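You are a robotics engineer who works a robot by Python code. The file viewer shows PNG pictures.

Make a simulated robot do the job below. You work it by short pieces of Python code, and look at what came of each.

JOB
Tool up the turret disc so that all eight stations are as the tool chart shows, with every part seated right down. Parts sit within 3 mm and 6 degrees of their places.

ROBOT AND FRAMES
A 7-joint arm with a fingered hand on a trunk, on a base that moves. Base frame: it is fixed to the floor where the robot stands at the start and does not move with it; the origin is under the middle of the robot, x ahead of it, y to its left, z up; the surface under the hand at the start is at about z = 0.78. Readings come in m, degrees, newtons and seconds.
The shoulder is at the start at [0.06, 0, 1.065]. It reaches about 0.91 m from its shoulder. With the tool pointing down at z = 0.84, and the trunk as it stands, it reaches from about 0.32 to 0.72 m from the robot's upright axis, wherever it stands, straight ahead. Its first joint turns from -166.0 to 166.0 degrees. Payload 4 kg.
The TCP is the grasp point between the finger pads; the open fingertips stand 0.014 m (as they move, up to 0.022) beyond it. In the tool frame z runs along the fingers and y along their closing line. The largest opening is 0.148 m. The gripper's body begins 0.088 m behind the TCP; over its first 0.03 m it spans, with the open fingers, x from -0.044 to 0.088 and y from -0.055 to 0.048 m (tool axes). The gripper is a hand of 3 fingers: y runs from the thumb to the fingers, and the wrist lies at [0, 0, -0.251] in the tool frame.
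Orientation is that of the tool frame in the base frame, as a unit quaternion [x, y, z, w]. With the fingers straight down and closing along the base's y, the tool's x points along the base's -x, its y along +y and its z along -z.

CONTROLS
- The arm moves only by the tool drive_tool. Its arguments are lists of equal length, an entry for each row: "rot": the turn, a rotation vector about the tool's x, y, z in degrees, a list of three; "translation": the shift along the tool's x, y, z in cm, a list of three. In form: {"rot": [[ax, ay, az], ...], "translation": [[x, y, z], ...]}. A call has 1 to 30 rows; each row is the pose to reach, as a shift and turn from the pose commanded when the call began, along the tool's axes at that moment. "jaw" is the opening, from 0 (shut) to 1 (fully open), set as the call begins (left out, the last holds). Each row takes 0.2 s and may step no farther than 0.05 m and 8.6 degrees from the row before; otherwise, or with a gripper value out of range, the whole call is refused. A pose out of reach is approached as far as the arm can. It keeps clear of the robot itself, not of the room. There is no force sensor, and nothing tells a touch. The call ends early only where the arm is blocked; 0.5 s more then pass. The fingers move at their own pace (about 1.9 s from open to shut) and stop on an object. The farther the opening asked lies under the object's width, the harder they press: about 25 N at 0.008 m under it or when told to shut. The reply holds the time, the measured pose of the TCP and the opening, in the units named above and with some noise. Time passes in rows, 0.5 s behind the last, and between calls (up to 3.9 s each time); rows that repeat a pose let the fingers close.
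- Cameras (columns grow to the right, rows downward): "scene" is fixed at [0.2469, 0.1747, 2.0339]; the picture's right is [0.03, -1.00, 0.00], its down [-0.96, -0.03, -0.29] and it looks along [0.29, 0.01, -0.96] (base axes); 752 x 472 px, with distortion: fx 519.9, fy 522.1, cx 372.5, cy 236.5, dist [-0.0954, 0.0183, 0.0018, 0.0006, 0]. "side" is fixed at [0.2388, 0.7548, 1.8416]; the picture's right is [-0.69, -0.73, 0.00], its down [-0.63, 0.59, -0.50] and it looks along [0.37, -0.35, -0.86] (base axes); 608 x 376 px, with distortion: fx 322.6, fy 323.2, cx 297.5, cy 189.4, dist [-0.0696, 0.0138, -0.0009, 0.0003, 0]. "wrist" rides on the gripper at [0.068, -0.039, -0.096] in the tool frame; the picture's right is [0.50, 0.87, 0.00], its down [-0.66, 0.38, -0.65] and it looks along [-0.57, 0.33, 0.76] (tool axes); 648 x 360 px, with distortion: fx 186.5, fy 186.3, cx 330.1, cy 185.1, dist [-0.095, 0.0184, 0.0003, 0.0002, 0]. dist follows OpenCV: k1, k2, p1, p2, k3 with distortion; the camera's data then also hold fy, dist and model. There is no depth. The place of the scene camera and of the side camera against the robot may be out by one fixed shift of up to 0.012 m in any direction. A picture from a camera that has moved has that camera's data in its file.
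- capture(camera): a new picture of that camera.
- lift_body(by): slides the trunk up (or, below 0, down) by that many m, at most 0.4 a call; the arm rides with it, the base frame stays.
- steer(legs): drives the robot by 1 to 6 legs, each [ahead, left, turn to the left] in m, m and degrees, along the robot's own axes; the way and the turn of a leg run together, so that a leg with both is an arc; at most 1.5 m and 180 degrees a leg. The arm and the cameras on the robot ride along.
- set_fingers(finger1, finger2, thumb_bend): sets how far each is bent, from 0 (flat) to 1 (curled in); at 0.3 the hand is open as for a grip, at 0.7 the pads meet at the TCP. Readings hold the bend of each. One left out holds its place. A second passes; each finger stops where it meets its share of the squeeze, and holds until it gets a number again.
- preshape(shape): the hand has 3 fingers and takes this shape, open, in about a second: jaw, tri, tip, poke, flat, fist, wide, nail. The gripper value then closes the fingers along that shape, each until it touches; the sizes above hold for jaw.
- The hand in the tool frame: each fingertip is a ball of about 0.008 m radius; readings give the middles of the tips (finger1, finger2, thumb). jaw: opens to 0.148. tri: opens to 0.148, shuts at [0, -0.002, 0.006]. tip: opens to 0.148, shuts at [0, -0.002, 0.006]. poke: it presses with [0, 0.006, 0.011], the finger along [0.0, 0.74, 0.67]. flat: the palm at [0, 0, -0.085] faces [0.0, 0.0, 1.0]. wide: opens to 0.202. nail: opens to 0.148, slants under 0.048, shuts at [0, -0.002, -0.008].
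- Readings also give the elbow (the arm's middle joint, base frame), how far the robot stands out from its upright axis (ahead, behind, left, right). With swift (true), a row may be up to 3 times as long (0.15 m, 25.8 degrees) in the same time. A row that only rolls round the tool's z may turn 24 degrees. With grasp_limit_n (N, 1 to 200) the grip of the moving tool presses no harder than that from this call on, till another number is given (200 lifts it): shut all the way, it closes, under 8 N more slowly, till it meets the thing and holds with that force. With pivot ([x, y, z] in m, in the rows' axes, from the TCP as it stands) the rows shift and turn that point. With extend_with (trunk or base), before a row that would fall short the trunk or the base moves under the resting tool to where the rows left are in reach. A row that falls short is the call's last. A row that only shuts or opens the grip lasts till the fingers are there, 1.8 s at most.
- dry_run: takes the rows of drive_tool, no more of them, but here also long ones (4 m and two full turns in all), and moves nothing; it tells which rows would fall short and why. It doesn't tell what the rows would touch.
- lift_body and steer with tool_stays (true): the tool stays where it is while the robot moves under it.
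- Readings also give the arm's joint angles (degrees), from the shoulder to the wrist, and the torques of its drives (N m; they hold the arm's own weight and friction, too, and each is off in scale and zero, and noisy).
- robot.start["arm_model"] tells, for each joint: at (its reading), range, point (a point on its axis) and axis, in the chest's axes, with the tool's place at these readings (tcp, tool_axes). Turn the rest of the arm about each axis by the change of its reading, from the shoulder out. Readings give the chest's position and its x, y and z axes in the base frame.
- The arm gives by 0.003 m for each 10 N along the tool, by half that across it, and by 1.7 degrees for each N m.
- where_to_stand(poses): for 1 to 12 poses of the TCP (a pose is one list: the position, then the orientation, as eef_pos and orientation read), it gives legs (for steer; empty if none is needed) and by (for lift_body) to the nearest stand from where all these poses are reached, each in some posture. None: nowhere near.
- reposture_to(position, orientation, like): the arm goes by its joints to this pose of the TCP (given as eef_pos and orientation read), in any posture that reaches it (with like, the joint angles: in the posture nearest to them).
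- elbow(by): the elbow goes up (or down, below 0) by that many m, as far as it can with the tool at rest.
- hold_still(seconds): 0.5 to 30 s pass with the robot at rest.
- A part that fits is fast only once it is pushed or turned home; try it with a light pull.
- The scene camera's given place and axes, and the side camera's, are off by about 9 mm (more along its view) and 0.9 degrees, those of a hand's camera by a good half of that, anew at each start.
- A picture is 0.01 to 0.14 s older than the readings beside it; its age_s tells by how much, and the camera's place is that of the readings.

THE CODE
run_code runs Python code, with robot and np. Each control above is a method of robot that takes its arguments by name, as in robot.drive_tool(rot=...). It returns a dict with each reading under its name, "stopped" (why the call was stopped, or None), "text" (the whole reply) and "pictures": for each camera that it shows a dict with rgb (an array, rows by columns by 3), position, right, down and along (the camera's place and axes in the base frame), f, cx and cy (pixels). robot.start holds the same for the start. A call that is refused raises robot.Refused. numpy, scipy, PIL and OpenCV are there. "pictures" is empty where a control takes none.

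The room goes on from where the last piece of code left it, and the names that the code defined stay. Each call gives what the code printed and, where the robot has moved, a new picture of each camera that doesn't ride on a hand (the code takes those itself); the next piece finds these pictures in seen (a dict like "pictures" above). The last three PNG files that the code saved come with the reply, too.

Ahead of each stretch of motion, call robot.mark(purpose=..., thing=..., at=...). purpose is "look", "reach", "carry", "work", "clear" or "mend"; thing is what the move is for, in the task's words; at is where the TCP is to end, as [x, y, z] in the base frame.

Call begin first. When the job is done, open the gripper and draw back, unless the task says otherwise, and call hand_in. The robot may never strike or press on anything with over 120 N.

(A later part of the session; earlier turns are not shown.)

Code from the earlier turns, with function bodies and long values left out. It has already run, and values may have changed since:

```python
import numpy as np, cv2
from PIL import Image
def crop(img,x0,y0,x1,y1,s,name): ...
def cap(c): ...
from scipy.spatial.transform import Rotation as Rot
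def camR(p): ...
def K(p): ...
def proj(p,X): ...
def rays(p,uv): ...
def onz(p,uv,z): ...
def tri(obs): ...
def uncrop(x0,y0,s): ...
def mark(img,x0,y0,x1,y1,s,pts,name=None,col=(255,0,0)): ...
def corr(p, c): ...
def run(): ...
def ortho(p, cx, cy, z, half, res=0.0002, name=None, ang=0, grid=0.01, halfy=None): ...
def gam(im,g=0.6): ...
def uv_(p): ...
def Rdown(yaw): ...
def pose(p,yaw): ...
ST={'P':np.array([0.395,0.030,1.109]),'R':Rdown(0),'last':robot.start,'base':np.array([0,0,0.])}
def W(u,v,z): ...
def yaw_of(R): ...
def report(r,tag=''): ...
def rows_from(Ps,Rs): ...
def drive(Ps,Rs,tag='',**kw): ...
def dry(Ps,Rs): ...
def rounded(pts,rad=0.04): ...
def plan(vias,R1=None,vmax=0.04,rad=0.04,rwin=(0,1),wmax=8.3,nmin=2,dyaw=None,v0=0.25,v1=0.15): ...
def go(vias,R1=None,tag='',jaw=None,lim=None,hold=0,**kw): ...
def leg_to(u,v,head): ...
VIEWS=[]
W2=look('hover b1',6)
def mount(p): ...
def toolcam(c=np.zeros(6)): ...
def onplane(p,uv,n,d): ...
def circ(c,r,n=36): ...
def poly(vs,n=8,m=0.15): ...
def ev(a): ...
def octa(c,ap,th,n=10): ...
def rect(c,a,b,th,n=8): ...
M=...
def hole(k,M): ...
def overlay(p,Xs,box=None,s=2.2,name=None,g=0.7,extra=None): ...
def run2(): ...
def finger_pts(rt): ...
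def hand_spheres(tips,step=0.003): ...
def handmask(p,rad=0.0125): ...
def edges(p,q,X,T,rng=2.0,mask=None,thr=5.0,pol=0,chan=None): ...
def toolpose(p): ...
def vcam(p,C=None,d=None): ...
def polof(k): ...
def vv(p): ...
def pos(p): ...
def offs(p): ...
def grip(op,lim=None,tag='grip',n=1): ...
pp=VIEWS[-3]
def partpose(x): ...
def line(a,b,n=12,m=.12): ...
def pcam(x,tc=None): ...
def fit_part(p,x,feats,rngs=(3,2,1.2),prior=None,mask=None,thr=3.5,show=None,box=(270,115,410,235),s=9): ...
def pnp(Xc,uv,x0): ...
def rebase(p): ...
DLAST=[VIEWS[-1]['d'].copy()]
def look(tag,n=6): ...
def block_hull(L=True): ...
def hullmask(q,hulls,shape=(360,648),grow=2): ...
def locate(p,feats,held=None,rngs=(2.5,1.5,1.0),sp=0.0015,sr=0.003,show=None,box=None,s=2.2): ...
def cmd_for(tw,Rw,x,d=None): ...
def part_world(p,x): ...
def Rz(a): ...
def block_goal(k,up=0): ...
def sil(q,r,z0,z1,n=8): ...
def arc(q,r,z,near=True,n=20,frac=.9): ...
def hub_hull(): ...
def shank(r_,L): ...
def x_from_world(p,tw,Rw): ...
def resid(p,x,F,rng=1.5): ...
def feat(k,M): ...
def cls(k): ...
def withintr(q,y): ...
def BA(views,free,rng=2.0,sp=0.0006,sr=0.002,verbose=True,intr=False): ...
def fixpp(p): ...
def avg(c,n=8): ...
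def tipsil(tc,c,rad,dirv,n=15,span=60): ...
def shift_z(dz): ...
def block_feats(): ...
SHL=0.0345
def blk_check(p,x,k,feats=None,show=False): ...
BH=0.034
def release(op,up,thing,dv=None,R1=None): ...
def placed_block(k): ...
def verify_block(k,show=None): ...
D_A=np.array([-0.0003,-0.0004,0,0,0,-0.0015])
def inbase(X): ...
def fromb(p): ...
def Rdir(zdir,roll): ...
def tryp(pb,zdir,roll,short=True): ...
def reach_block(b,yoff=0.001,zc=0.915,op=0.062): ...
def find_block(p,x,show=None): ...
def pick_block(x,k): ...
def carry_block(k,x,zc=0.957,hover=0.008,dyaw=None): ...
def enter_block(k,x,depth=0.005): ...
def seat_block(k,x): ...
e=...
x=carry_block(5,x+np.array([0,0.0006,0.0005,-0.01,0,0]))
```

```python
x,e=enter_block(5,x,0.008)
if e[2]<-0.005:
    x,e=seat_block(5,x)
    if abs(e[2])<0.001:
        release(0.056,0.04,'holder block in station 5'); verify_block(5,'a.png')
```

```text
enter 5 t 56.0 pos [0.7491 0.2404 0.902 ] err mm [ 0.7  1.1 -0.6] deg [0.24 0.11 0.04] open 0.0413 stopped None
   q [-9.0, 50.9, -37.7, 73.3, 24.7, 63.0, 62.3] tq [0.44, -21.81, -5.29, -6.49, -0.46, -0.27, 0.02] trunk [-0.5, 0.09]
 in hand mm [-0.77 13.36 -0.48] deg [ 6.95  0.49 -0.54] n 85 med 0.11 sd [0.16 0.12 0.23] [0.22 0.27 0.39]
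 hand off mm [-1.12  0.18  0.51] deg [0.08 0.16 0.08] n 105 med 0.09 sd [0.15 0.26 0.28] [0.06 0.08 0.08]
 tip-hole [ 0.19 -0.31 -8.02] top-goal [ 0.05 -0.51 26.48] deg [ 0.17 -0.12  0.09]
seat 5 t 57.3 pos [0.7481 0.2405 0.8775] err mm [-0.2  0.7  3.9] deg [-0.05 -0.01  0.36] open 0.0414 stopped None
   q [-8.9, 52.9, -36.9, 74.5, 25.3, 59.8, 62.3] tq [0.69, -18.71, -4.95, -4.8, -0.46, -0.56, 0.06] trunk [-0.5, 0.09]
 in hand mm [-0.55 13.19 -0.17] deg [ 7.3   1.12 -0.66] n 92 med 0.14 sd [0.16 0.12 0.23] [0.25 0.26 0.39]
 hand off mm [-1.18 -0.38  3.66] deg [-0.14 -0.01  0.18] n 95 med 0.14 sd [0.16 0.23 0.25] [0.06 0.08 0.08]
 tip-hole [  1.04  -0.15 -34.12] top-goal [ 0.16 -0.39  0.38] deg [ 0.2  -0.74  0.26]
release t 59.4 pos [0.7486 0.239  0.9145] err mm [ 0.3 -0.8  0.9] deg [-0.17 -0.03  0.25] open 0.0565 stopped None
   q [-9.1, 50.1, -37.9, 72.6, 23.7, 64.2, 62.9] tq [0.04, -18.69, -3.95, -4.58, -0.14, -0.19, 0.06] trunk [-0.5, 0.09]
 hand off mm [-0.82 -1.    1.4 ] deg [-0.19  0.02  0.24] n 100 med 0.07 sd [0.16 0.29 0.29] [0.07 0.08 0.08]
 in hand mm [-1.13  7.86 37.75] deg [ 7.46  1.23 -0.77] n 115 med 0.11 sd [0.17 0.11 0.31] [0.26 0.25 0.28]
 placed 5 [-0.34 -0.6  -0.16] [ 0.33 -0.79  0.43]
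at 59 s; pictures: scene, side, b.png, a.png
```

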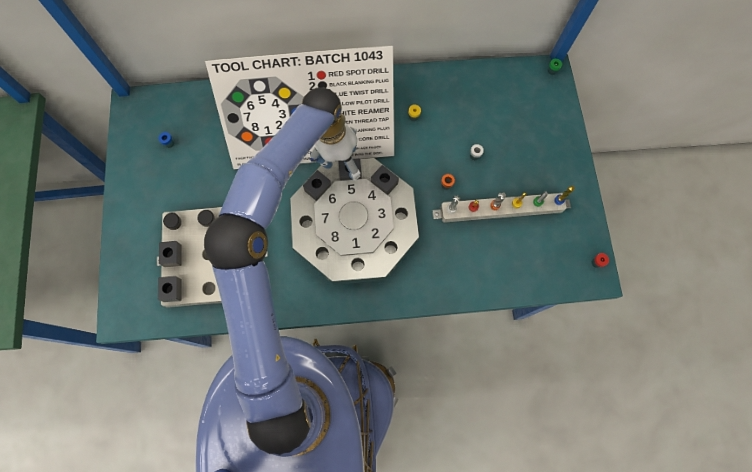

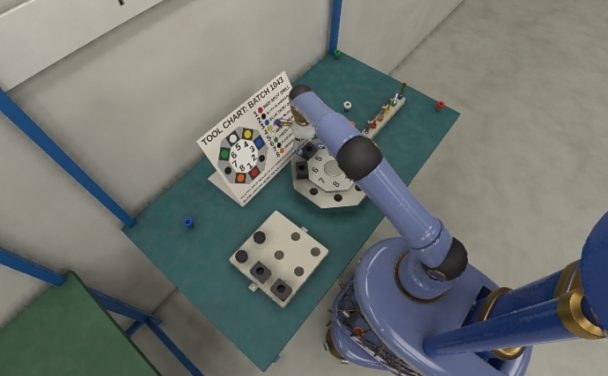

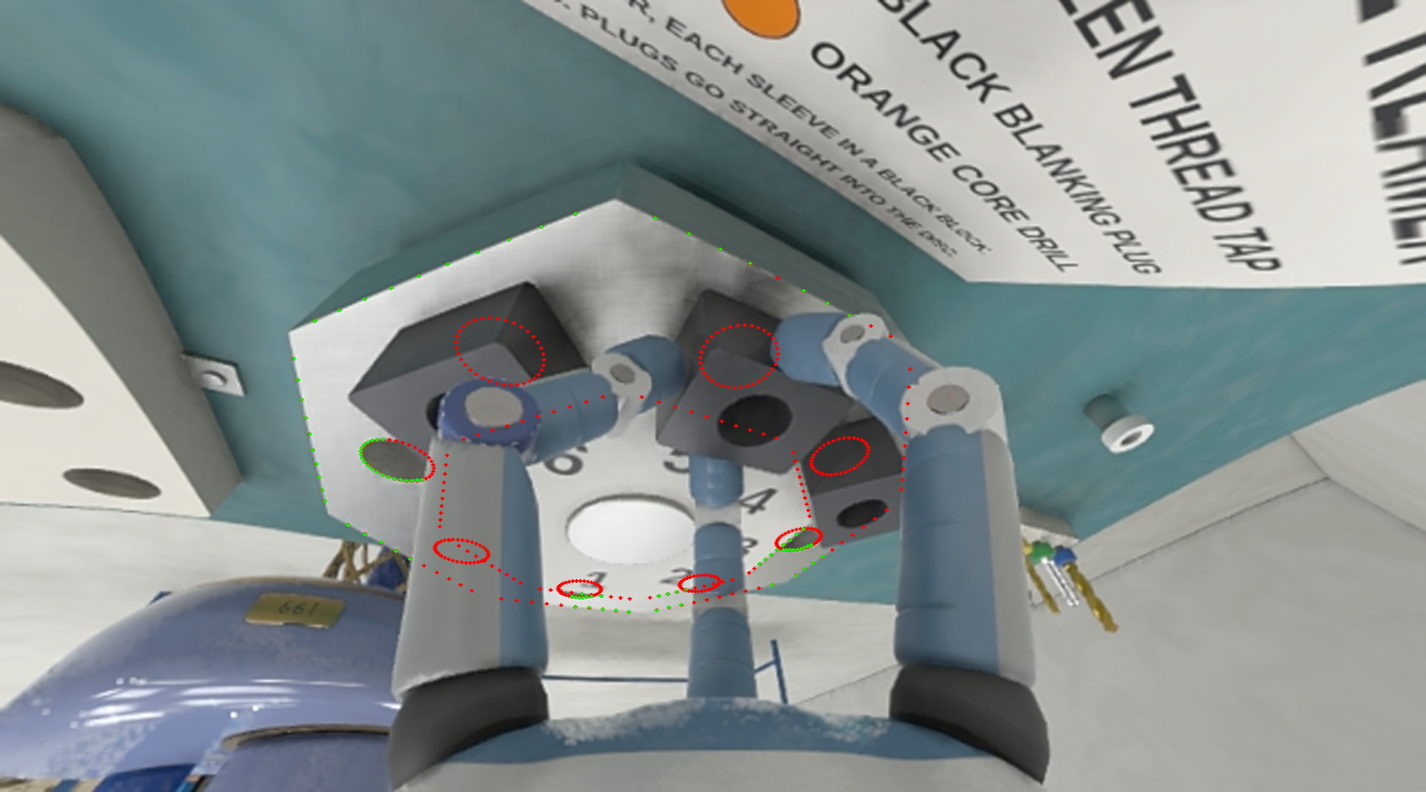

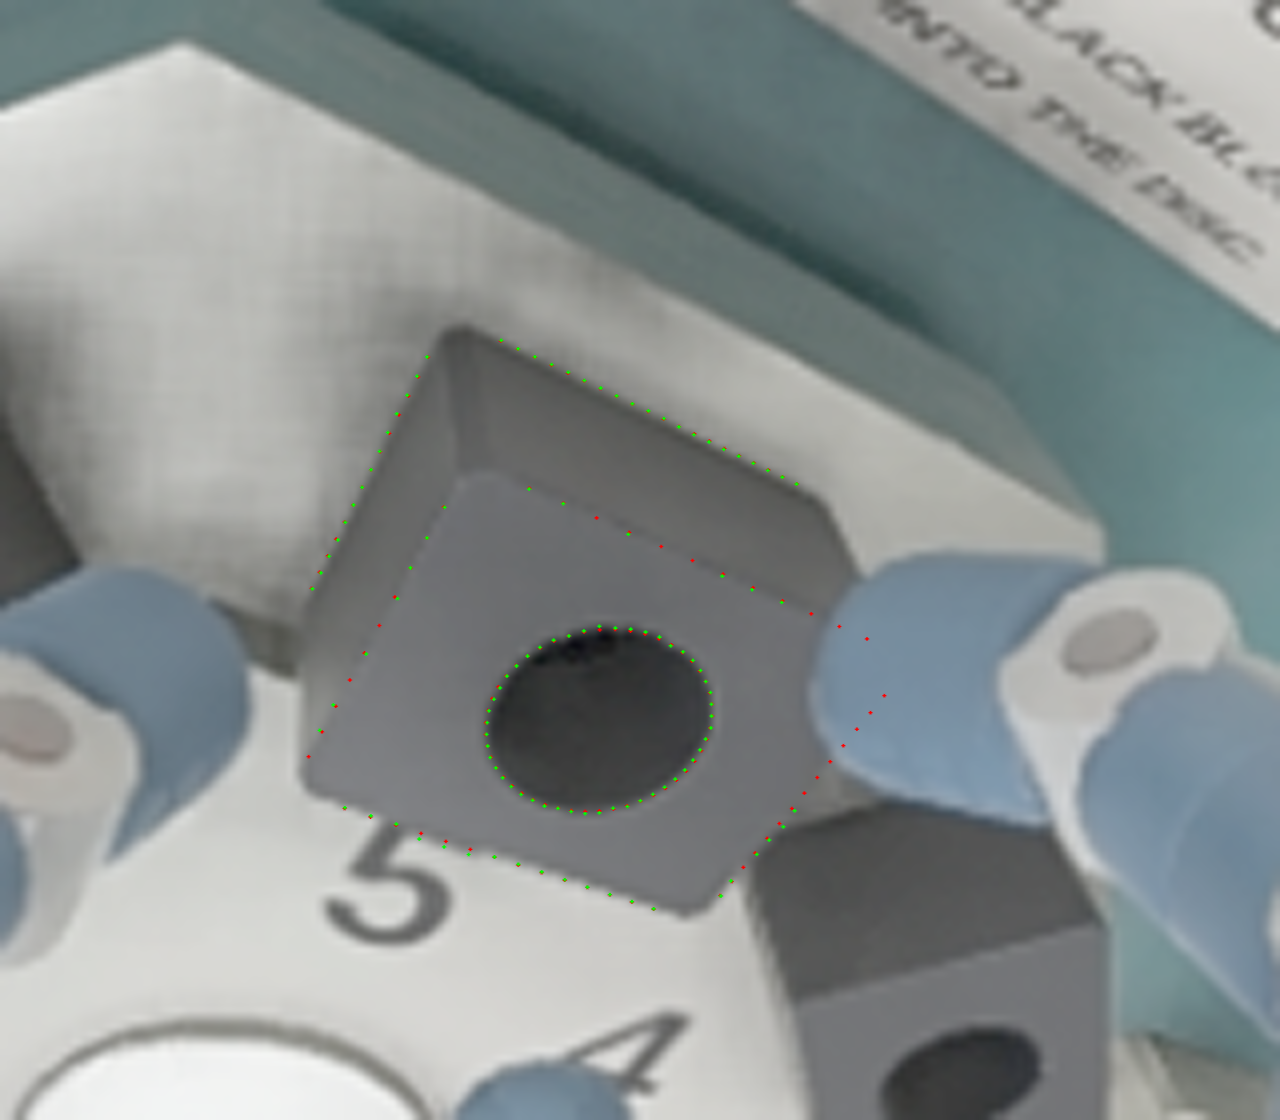

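```python
def reach_block(b,yoff=0.001,zc=0.915,op=0.061,dep=0.0085):
    R1=Rdown(M[b+'t']-90); tgt=np.array([M[b+'x'],M[b+'y'],M['bz']-dep])-R1.apply([0,yoff,0])
    robot.mark(purpose='reach',thing='holder block in the tray',at=tgt.tolist())
    c=tgt-np.array([0,0.0005,0]); R1=Rot.from_rotvec(D_A[3:]).inv()*R1
    vias=[[c[0],c[1],max(ST['P'][2],zc)],c]
    r=go(vias,R1,'to '+b,vmax=0.04,rwin=(0,.8),rad=0.06,jaw=op/0.148)
    DLAST[0]=D_A.copy(); p=look('pre '+b,4)
    return fit_part(p,[0,yoff,-dep,0,0,0],block_feats(),(3,1.5,1),mask=handmask(p,0.009))
x=reach_block('b6')
assert np.abs(x[:3]-[0,0.001,-0.0085]).max()<0.002
x=pick_block(x,3)
```

```text
to b6 t 63.2 pos [0.4434 0.6369 0.8448] err mm [-1.2  0.2 -0.6] deg [-0.09  0.08 -0.02] open 0.0607 stopped None
   q [-52.6, 29.6, -11.2, 116.2, 9.7, 35.2, 34.1] tq [0.77, -14.26, -1.03, -3.81, 0.0, -0.14, 0.02] trunk [-0.5, 0.09]
 in hand mm [ 1.86  3.26 -7.86] deg [0.2  0.27 0.91] n 114 med 0.10 sd [0.11 0.1  0.16] [0.2  0.19 0.25]
Traceback (most recent call last):
  File "code43", line 11, in <module>
    assert np.abs(x[:3]-[0,0.001,-0.0085]).max()<0.002
           ^^^^^^^^^^^^^^^^^^^^^^^^^^^^^^^^^^^^^^^^^^^
AssertionError
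at 63 s; pictures: scene, side
```

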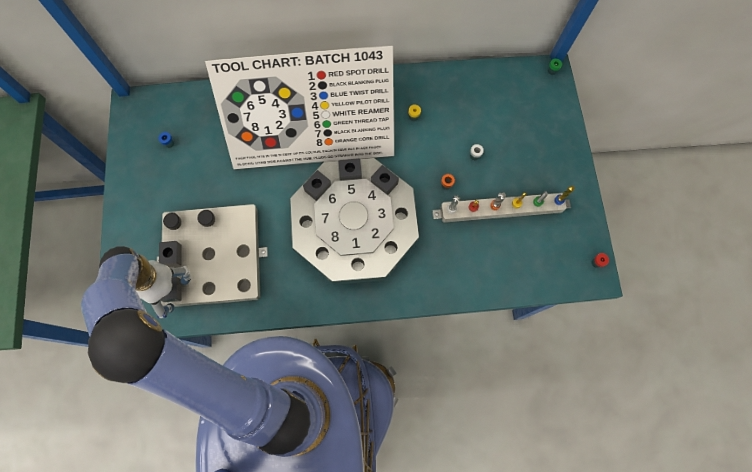

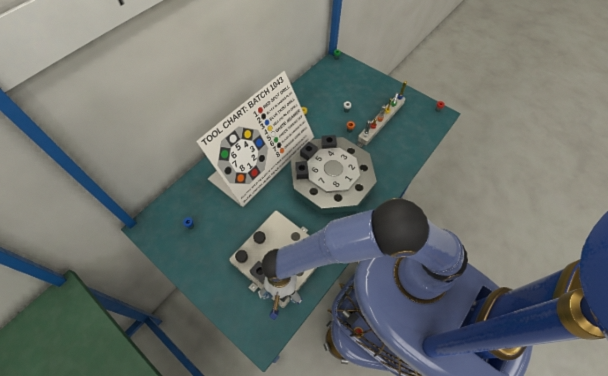

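```python
def pick_block(x,k,yoff=0.001):
    dv=np.array([x[0],x[1]-yoff,0]); 
    if np.linalg.norm(dv)<0.001: dv*=0
    Pn=ST['P']+ST['R'].apply(dv); x=x-np.r_[dv,0,0,0]
    r=drive([Pn]*(3 if dv.any() else 1),[ST['R']]*(3 if dv.any() else 1),'grip',jaw=0.); print(r['fingertips'],r['bend'])
    p=look('held',4); x=fit_part(p,x+[0,0.003,0,0.03,0,0],block_feats(),(3,1.5,1),mask=handmask(p,0.009))
    robot.mark(purpose='carry',thing='holder block for station %d'%k,at=(block_goal(k)[0]-[0,0,0.005]).tolist())
    P0=ST['P'].copy(); sh=ST['R'].apply([0,-0.002,0])
    r=go([P0+sh+[0,0,0.012],P0+sh+[0,0,0.046]],tag='lift',vmax=0.016,rad=0.005); print(r['fingertips'],r['bend'])
    p=look('lifted',6); return find_block(p,x,'a.png')
x=pick_block(x,3)
```

```text
grip t 64.3 pos [0.4454 0.6373 0.8474] err mm [-1.2 -1.6  2. ] deg [-0.09  0.08 -0.02] open 0.0469 stopped None
   q [-52.5, 29.9, -11.2, 115.4, 9.7, 35.7, 34.1] tq [1.21, -14.58, -1.8, -5.16, -0.18, -0.7, 0.01] trunk [-0.5, 0.09]
[[0.0256, 0.0126, 0.0044], [-0.0279, 0.0134, 0.0052], [0.0004, -0.0292, 0.0049]] [0.59, 0.58, 0.57]
 in hand mm [-0.81  2.79 -7.5 ] deg [ 1.71 -0.05  0.44] n 96 med 0.08 sd [0.13 0.11 0.19] [0.25 0.21 0.34]
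lift t 66.5 pos [0.4444 0.6385 0.892 ] err mm [-0.2 -0.1  0.6] deg [-0.09  0.08 -0.02] open 0.0432 stopped None
   q [-53.6, 24.1, -12.4, 114.3, 7.7, 42.5, 35.9] tq [-0.1, -15.39, -0.96, -6.27, -0.01, -0.04, 0.09] trunk [-0.5, 0.09]
[[0.0256, 0.0126, 0.0044], [-0.0278, 0.0145, 0.0053], [-0.0004, -0.0226, 0.0033]] [0.59, 0.58, 0.6]
 score 42
 in hand mm [-0.94 10.01 -6.13] deg [ 6.17  0.46 -0.1 ] n 96 med 0.10 sd [0.14 0.1  0.2 ] [0.21 0.23 0.33]
at 67 s; pictures: scene, side, a.png
```

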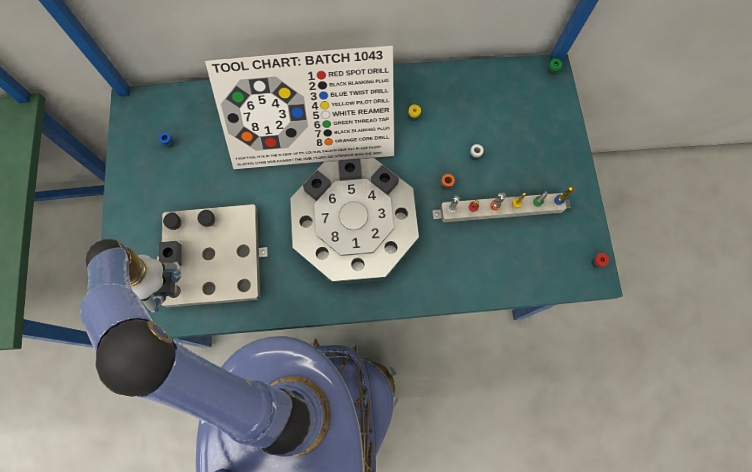

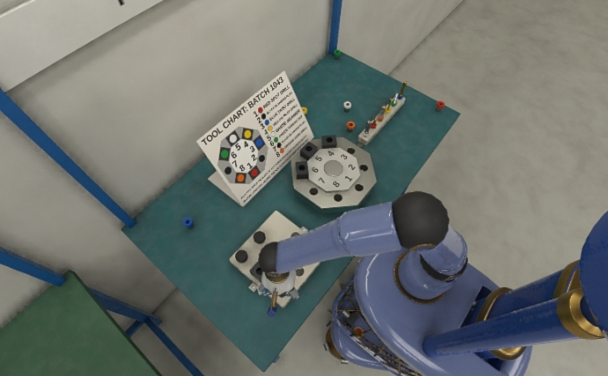

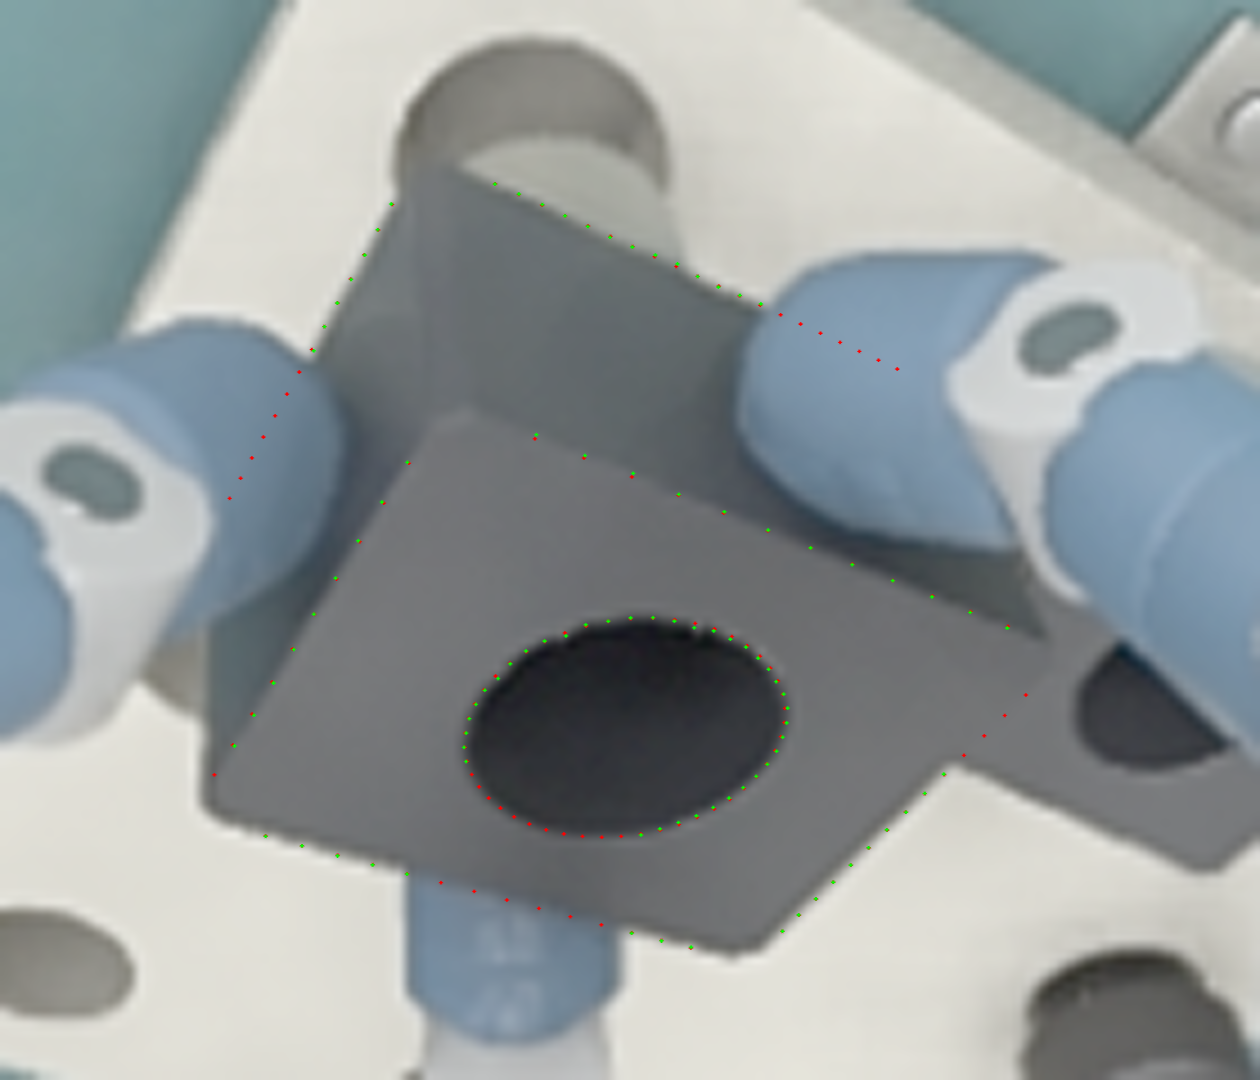

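```python
x=carry_block(3,x+np.array([0,0.0005,0.0005,-0.008,0,0]),zc=0.942)
tw,Rw=part_world(VIEWS[-1],x); e=tw+Rw.apply([0,0,-BH-SHL])-hole(3,M)
assert np.abs(e[:2]).max()<0.004 and e[2]>0.004 and x[2]<0
x,e=enter_block(3,x,0.006)
if e[2]<-0.0045:
    x,e=seat_block(3,x)
    if abs(e[2])<0.001:
        release(0.058,0.04,'holder block in station 3'); verify_block(3,'a.png')
```

```text
over 3 t 72.2 pos [0.6379 0.0985 0.9161] err mm [-0.5 -0.2  1.5] deg [-0.15  0.12  0.11] open 0.0417 stopped None
   q [14.2, 34.2, -27.5, 95.9, 23.5, 50.4, -51.7] tq [0.48, -18.71, -3.02, -7.1, 0.1, -0.27, 0.07] trunk [-0.5, 0.09]
[[0.0268, 0.0144, 0.0053], [-0.0269, 0.0147, 0.0052], [-0.0004, -0.0226, 0.0033]]
 in hand mm [-0.6  10.72 -5.5 ] deg [ 5.31  0.34 -0.75] n 94 med 0.08 sd [0.14 0.11 0.2 ] [0.21 0.23 0.34]
 hand off mm [-0.29 -0.99  1.03] deg [-0.03  0.03  0.02] n 82 med 0.16 sd [0.19 0.21 0.24] [0.11 0.12 0.08]
 tip-hole [ 0.66 -0.37  8.91] top-goal [ 0.2  -0.22 43.41] deg [-0.13 -0.38  0.74]
enter 3 t 73.5 pos [0.6375 0.0997 0.8991] err mm [-0.6  0.6 -0.6] deg [ 0.31  0.02 -0.09] open 0.0419 stopped None
   q [14.9, 35.7, -26.7, 96.4, 24.6, 49.0, -51.8] tq [0.15, -19.45, -2.87, -6.79, 0.18, -0.16, 0.03] trunk [-0.5, 0.09]
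 in hand mm [-0.73 10.66 -5.41] deg [ 5.15  0.44 -0.69] n 93 med 0.09 sd [0.14 0.11 0.2 ] [0.21 0.24 0.34]
 hand off mm [-0.73 -0.68  0.71] deg [ 0.15 -0.14  0.03] n 68 med 0.19 sd [0.16 0.19 0.24] [0.12 0.11 0.09]
 tip-hole [-0.13  0.52 -6.38] top-goal [-0.5   0.17 28.12] deg [ 0.3  -0.31 -0.05]
seat 3 t 74.8 pos [0.6384 0.0989 0.8708] err mm [-0.2  0.   1.6] deg [ 0.19 -0.23  0.  ] open 0.0422 stopped None
   q [15.7, 38.4, -25.2, 97.5, 25.8, 45.0, -52.8] tq [0.47, -16.46, -1.95, -4.35, 0.06, 0.23, 0.0] trunk [-0.5, 0.09]
 in hand mm [-0.83 10.83 -5.95] deg [ 5.87  0.84 -0.02] n 83 med 0.11 sd [0.18 0.13 0.23] [0.23 0.29 0.46]
 hand off mm [-0.33 -0.47  2.34] deg [ 0.2  -0.35 -0.  ] n 61 med 0.21 sd [0.11 0.17 0.17] [0.1  0.09 0.1 ]
 tip-hole [ -0.15   0.6  -34.77] top-goal [ 0.5   0.11 -0.28] deg [ 0.41  0.55 -0.68]
release t 77.6 pos [0.6399 0.0978 0.9098] err mm [ 1.3 -1.1  0.6] deg [-0.07  0.16 -0.1 ] open 0.0587 stopped None
   q [13.6, 35.6, -28.4, 95.2, 24.3, 50.8, -51.2] tq [0.51, -15.44, -2.72, -4.73, -0.05, -0.2, 0.09] trunk [-0.5, 0.09]
 hand off mm [ 0.1  -1.26  0.36] deg [ 0.04 -0.01  0.01] n 63 med 0.16 sd [0.18 0.23 0.24] [0.11 0.11 0.1 ]
 in hand mm [ 0.45  6.6  31.56] deg [ 5.18  1.11 -0.05] n 116 med 0.10 sd [0.15 0.11 0.26] [0.25 0.25 0.31]
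 placed 3 [-0.05  0.19 -0.06] [ 0.58  0.23 -0.62]
at 78 s; pictures: scene, side, b.png, a.png
```

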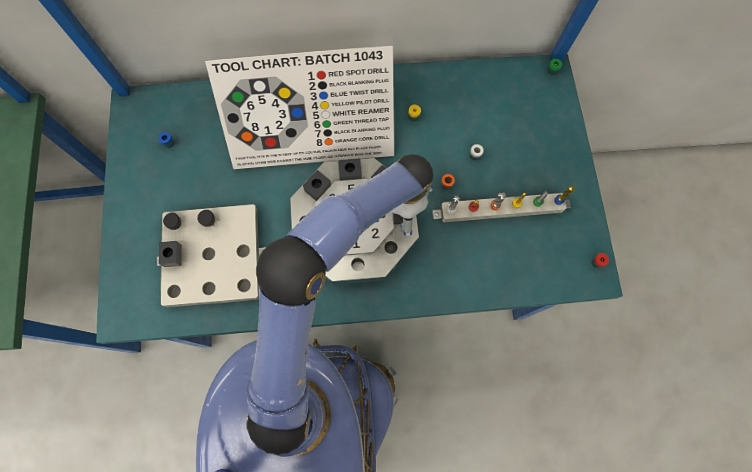

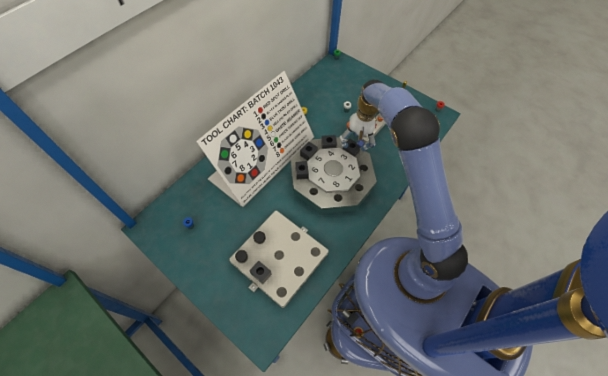

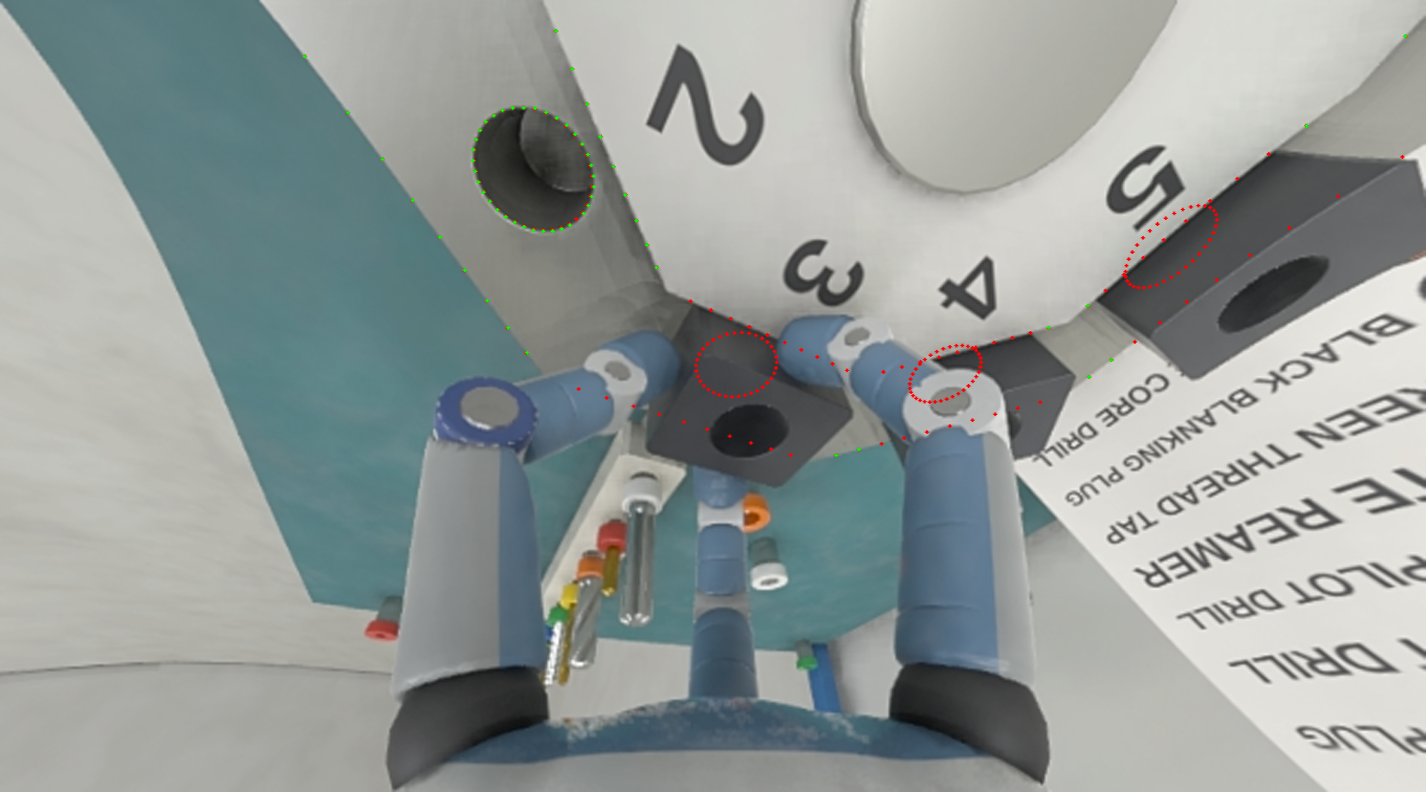

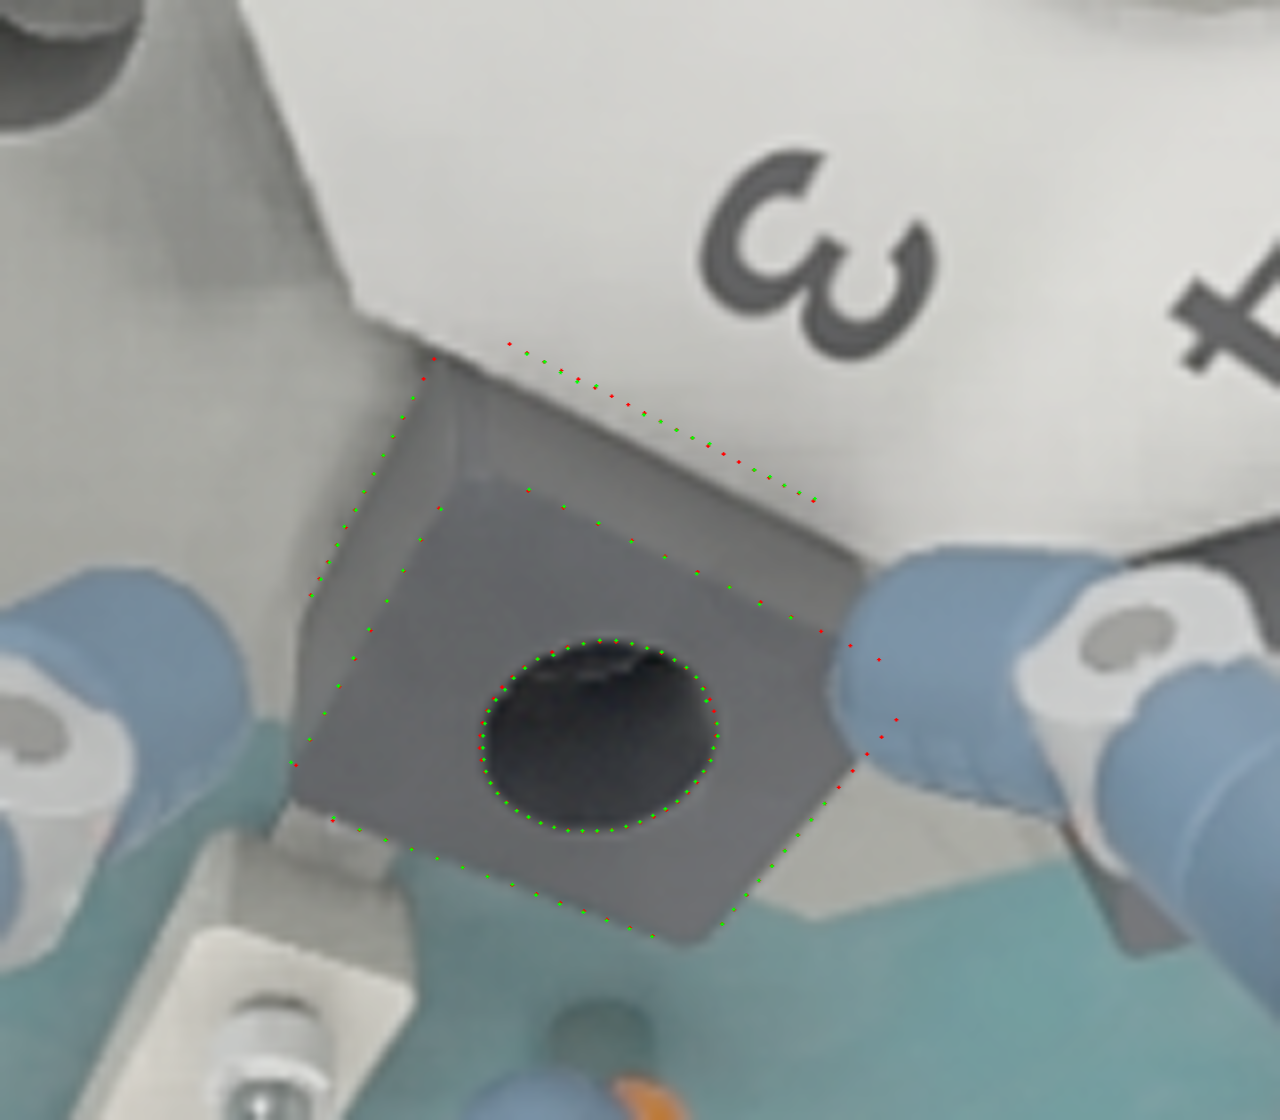

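```python
x=reach_block('b5',yoff=0.0)
assert np.abs(x[:3]-[0,0.001,-0.0085]).max()<0.003
x=pick_block(x,8)
assert abs(x[1]-0.010)<0.004 and x[2]<-0.003
x=carry_block(8,x+np.array([0,0.0005,0.0005,-0.008,0,0]),zc=0.935)
tw,Rw=part_world(VIEWS[-1],x); e=tw+Rw.apply([0,0,-BH-SHL])-hole(8,M)
assert np.abs(e[:2]).max()<0.004 and e[2]>0.004 and x[2]<0
x,e=enter_block(8,x,0.006)
if e[2]<-0.0045:
    x,e=seat_block(8,x)
    if abs(e[2])<0.001:
        release(0.058,0.04,'holder block in station 8'); verify_block(8,'a.png')
```

```text
to b5 t 81.7 pos [0.5298 0.6469 0.8441] err mm [ 0.  -0.4 -1.3] deg [-0.09  0.08 -0.05] open 0.0613 stopped None
   q [-51.0, 38.8, -19.8, 100.6, 17.7, 43.9, 21.9] tq [0.78, -16.45, -1.84, -4.35, 0.0, -0.15, 0.02] trunk [-0.5, 0.09]
 in hand mm [ 1.81  0.96 -8.13] deg [-0.    0.33  0.39] n 119 med 0.09 sd [0.1  0.08 0.15] [0.18 0.17 0.22]
grip t 82.8 pos [0.5292 0.6491 0.8439] err mm [-0.3  0.  -1.5] deg [-0.17  0.15  0.11] open 0.0476 stopped None
   q [-51.1, 39.0, -19.7, 100.3, 17.8, 43.9, 22.1] tq [0.92, -17.17, -2.54, -5.08, -0.2, -0.49, 0.06] trunk [-0.5, 0.09]
[[0.0271, 0.0132, 0.0046], [-0.028, 0.0131, 0.0046], [0.0007, -0.0286, 0.0052]] [0.59, 0.58, 0.57]
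 in hand mm [-0.24  2.09 -8.97] deg [0.88 0.19 0.63] n 96 med 0.10 sd [0.13 0.1  0.19] [0.28 0.19 0.33]
lift t 84.2 pos [0.527  0.6499 0.8914] err mm [-0.5  1.1 -0. ] deg [-0.17  0.15  0.03] open 0.0461 stopped None
   q [-52.5, 33.9, -21.2, 99.3, 15.3, 49.8, 24.1] tq [0.59, -18.3, -2.44, -6.88, -0.09, -0.01, 0.07] trunk [-0.5, 0.09]
[[0.026, 0.0147, 0.0049], [-0.0269, 0.0134, 0.0055], [-0.0001, -0.0261, 0.0042]] [0.59, 0.58, 0.58]
 score 43
 in hand mm [-0.3   6.73 -8.6 ] deg [3.75 0.21 0.71] n 95 med 0.09 sd [0.13 0.11 0.2 ] [0.24 0.21 0.36]
over 8 t 87.7 pos [0.5393 0.2789 0.9119] err mm [ 0.   0.3 -0.8] deg [-0.2  -0.05 -0.08] open 0.045 stopped None
   q [-8.6, 14.8, -26.9, 125.8, 14.7, 40.0, -74.4] tq [0.0, -12.13, -1.27, -5.99, 0.02, -0.23, 0.09] trunk [-0.5, 0.09]
[[0.026, 0.0147, 0.0049], [-0.0267, 0.015, 0.0054], [0.0002, -0.0254, 0.0041]]
 in hand mm [-0.34  7.55 -8.13] deg [3.25 0.13 0.43] n 99 med 0.11 sd [0.13 0.11 0.19] [0.24 0.21 0.34]
 hand off mm [ 0.51 -0.49  0.23] deg [ 0.08 -0.11 -0.1 ] n 113 med 0.13 sd [0.15 0.17 0.3 ] [0.09 0.11 0.06]
 tip-hole [1.26 0.19 8.3 ] top-goal [ 1.02  0.12 42.8 ] deg [ 0.05 -0.2   0.26]
enter 8 t 88.9 pos [0.5392 0.2782 0.8979] err mm [ 1.  -0.3 -0.5] deg [-0.15 -0.25  0.18] open 0.0452 stopped None
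   q [-7.8, 16.4, -26.1, 126.8, 16.2, 37.6, -75.8] tq [0.08, -13.05, -1.45, -5.99, 0.11, -0.06, 0.09] trunk [-0.5, 0.09]
 in hand mm [-0.23  7.92 -8.2 ] deg [ 3.7  -0.    0.33] n 97 med 0.10 sd [0.13 0.11 0.19] [0.21 0.21 0.31]
 hand off mm [ 0.22 -0.33  0.71] deg [ 0.   -0.29  0.13] n 107 med 0.14 sd [0.14 0.17 0.22] [0.07 0.1  0.06]
 tip-hole [-0.18 -0.08 -5.42] top-goal [-0.19  0.54 29.07] deg [-0.52 -0.01  0.33]
seat 8 t 90.0 pos [0.537  0.2776 0.8693] err mm [-1.4 -0.4  2.5] deg [-0.15 -0.54  0.04] open 0.0454 stopped None
   q [-7.2, 21.0, -26.4, 128.0, 23.3, 33.3, -82.3] tq [0.63, -9.7, -0.94, -2.26, -0.07, 0.49, 0.07] trunk [-0.5, 0.09]
 in hand mm [-0.03  7.89 -8.38] deg [ 3.5  -0.2   0.22] n 99 med 0.12 sd [0.14 0.12 0.21] [0.23 0.21 0.31]
 hand off mm [-0.07 -0.72  3.67] deg [ 0.1  -0.52 -0.08] n 126 med 0.13 sd [0.12 0.13 0.14] [0.05 0.09 0.06]
 tip-hole [  0.11  -0.16 -33.82] top-goal [-0.5  -0.33  0.67] deg [ 0.14 -0.51 -0.1 ]
release t 92.1 pos [0.5381 0.277  0.9065] err mm [-0.3 -1.  -0.3] deg [-0.03 -0.21 -0.2 ] open 0.0591 stopped None
   q [-10.0, 16.0, -29.2, 126.2, 17.4, 39.6, -76.8] tq [0.77, -9.61, -1.2, -4.49, -0.01, -0.01, 0.03] trunk [-0.5, 0.09]
 hand off mm [-0.33 -0.97  0.6 ] deg [ 0.1  -0.14 -0.14] n 116 med 0.11 sd [0.16 0.17 0.19] [0.08 0.11 0.06]
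 in hand mm [-0.18  6.49 29.36] deg [ 3.88  0.13 -0.69] n 116 med 0.10 sd [0.16 0.13 0.26] [0.28 0.25 0.3 ]
 placed 8 [-0.03  0.2  -0.18] [0.02 0.34 0.76]
at 92 s; pictures: scene, side, b.png, a.png
```

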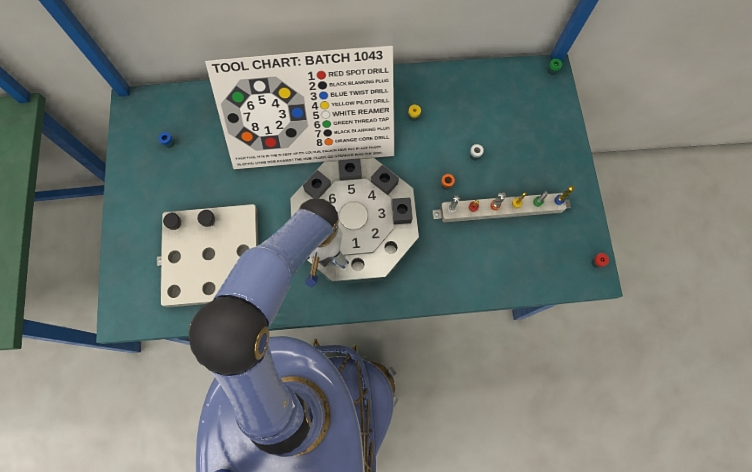

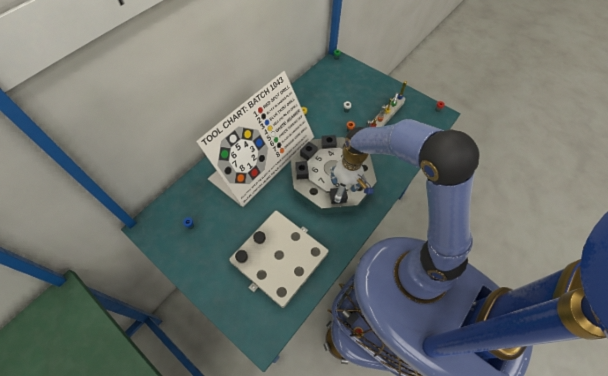

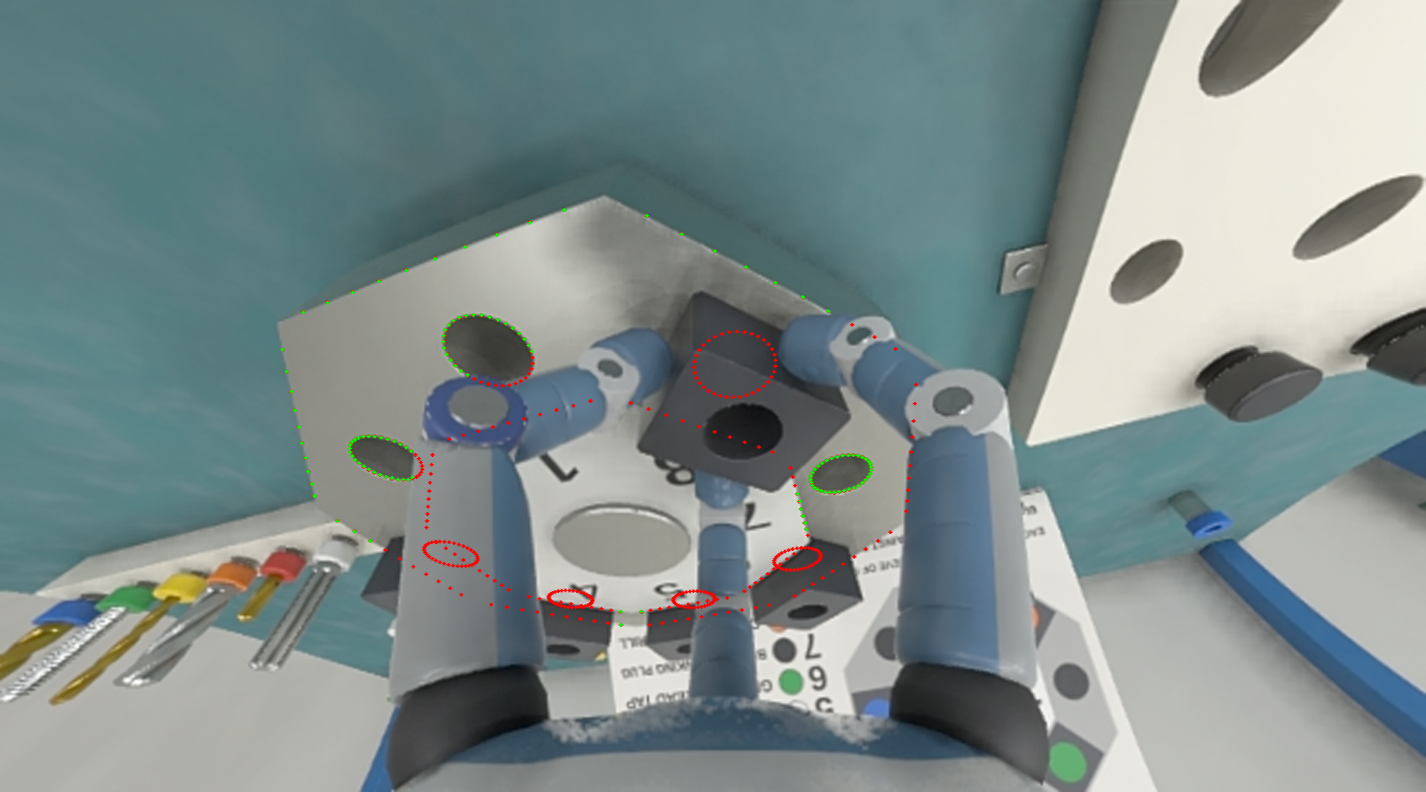

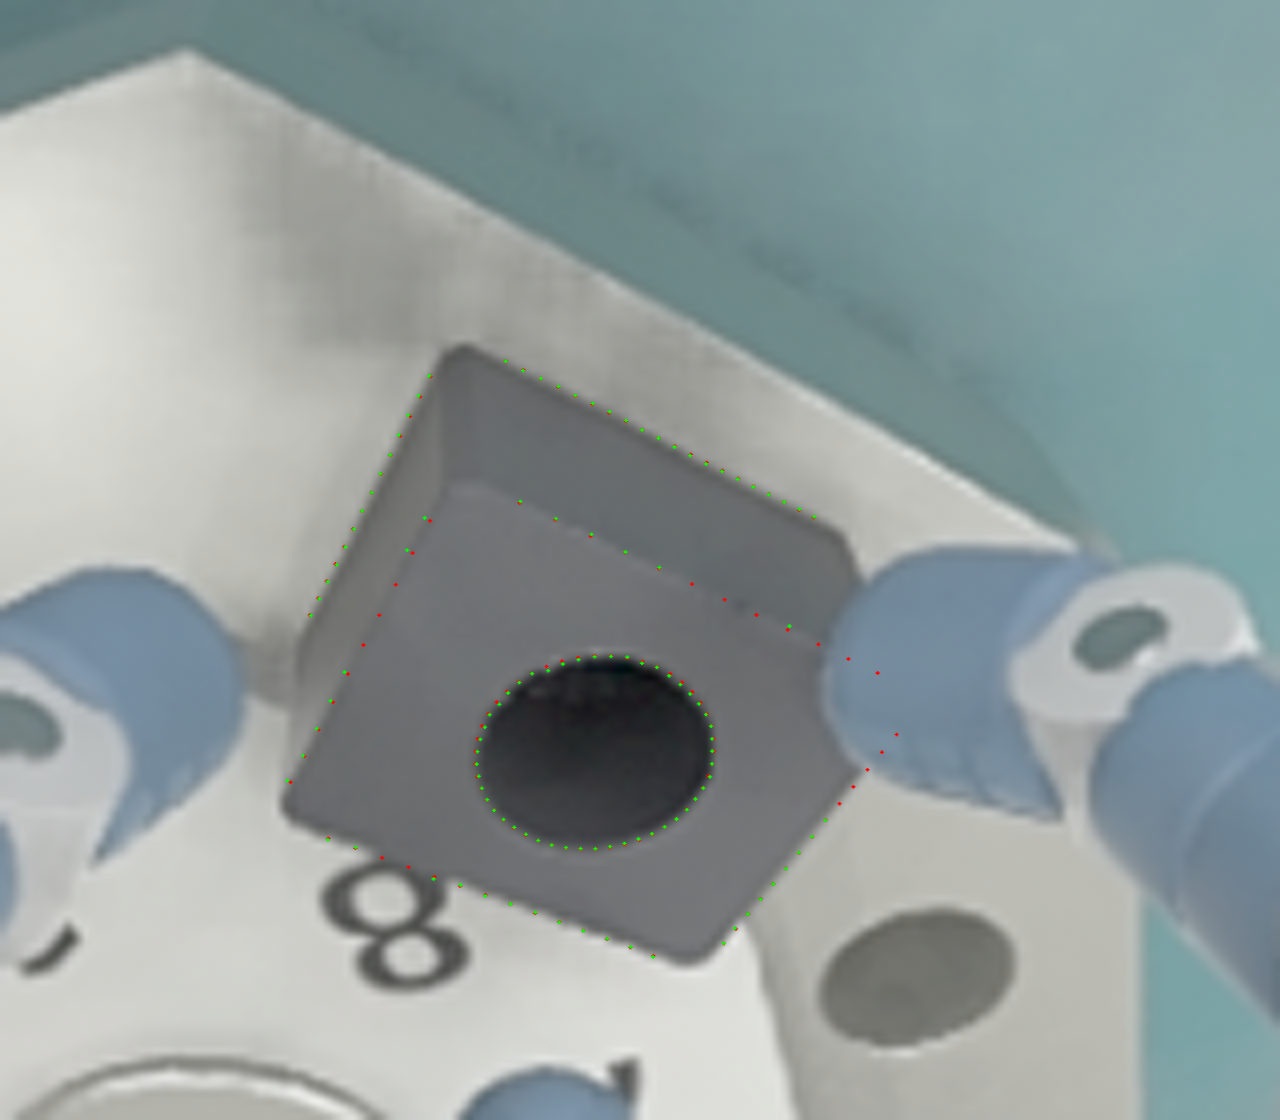

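```python
print([(i,p['tag']) for i,p in enumerate(VIEWS)])
def vtag(t,i=-1): return [p for p in VIEWS if p['tag']==t][i]
ps=vtag('seat 8'); 
M['p1x'],M['p1y'],M['p2x'],M['p2y'],M['pz']=0.6249,0.5741,0.6146,0.6584,0.832
def around(p,X,half=30,s=8,Xs=(),g=0.6):
    c=proj(vv(p),X)[0]; h,w=p['rgb'].shape[:2]; x0=int(np.clip(c[0]-half,0,w-2*half)); y0=int(np.clip(c[1]-half,0,h-2*half))
    return overlay(vv(p),list(Xs),box=(x0,y0,x0+2*half,y0+2*half),s=s,g=g)
c1=np.array([M['p1x'],M['p1y'],0])
Xs=[circ(c1+[0,0,z],0.018,40)[0] for z in (0.82,0.832)]
Image.fromarray(np.hstack([around(p,c1+[0,0,0.83],40,6,Xs) for p in (ps,pp,W2)])).save('a.png')
Image.fromarray(np.hstack([around(p,c1+[0,0,0.83],40,6) for p in (ps,pp,W2)])).save('b.png')
```

```text
[(0, 'start'), (1, 'standA'), (2, 'hover b1'), (3, 'pre b1'), (4, 'held b1'), (5, 'lift b1'), (6, 'lift b1 again'), (7, 'over 6'), (8, 'enter 6'), (9, 'seat 6'), (10, 'press 6'), (11, 'pull 6'), (12, 'after 6'), (13, 'pre b2'), (14, 'held b2'), (15, 'over 4'), (16, 'pre b4'), (17, 'held'), (18, 'lifted'), (19, 'over 4'), (20, 'enter 4'), (21, 'seat 4'), (22, 'after 4'), (23, 'pre b3'), (24, 'held'), (25, 'lifted'), (26, 'over 5'), (27, 'enter 5'), (28, 'seat 5'), (29, 'after 5'), (30, 'pre b6'), (31, 'held'), (32, 'lifted'), (33, 'over 3'), (34, 'enter 3'), (35, 'seat 3'), (36, 'after 3'), (37, 'pre b5'), (38, 'held'), (39, 'lifted'), (40, 'over 8'), (41, 'enter 8'), (42, 'seat 8'), (43, 'after 8')]
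at 92 s; pictures: a.png, b.png
```

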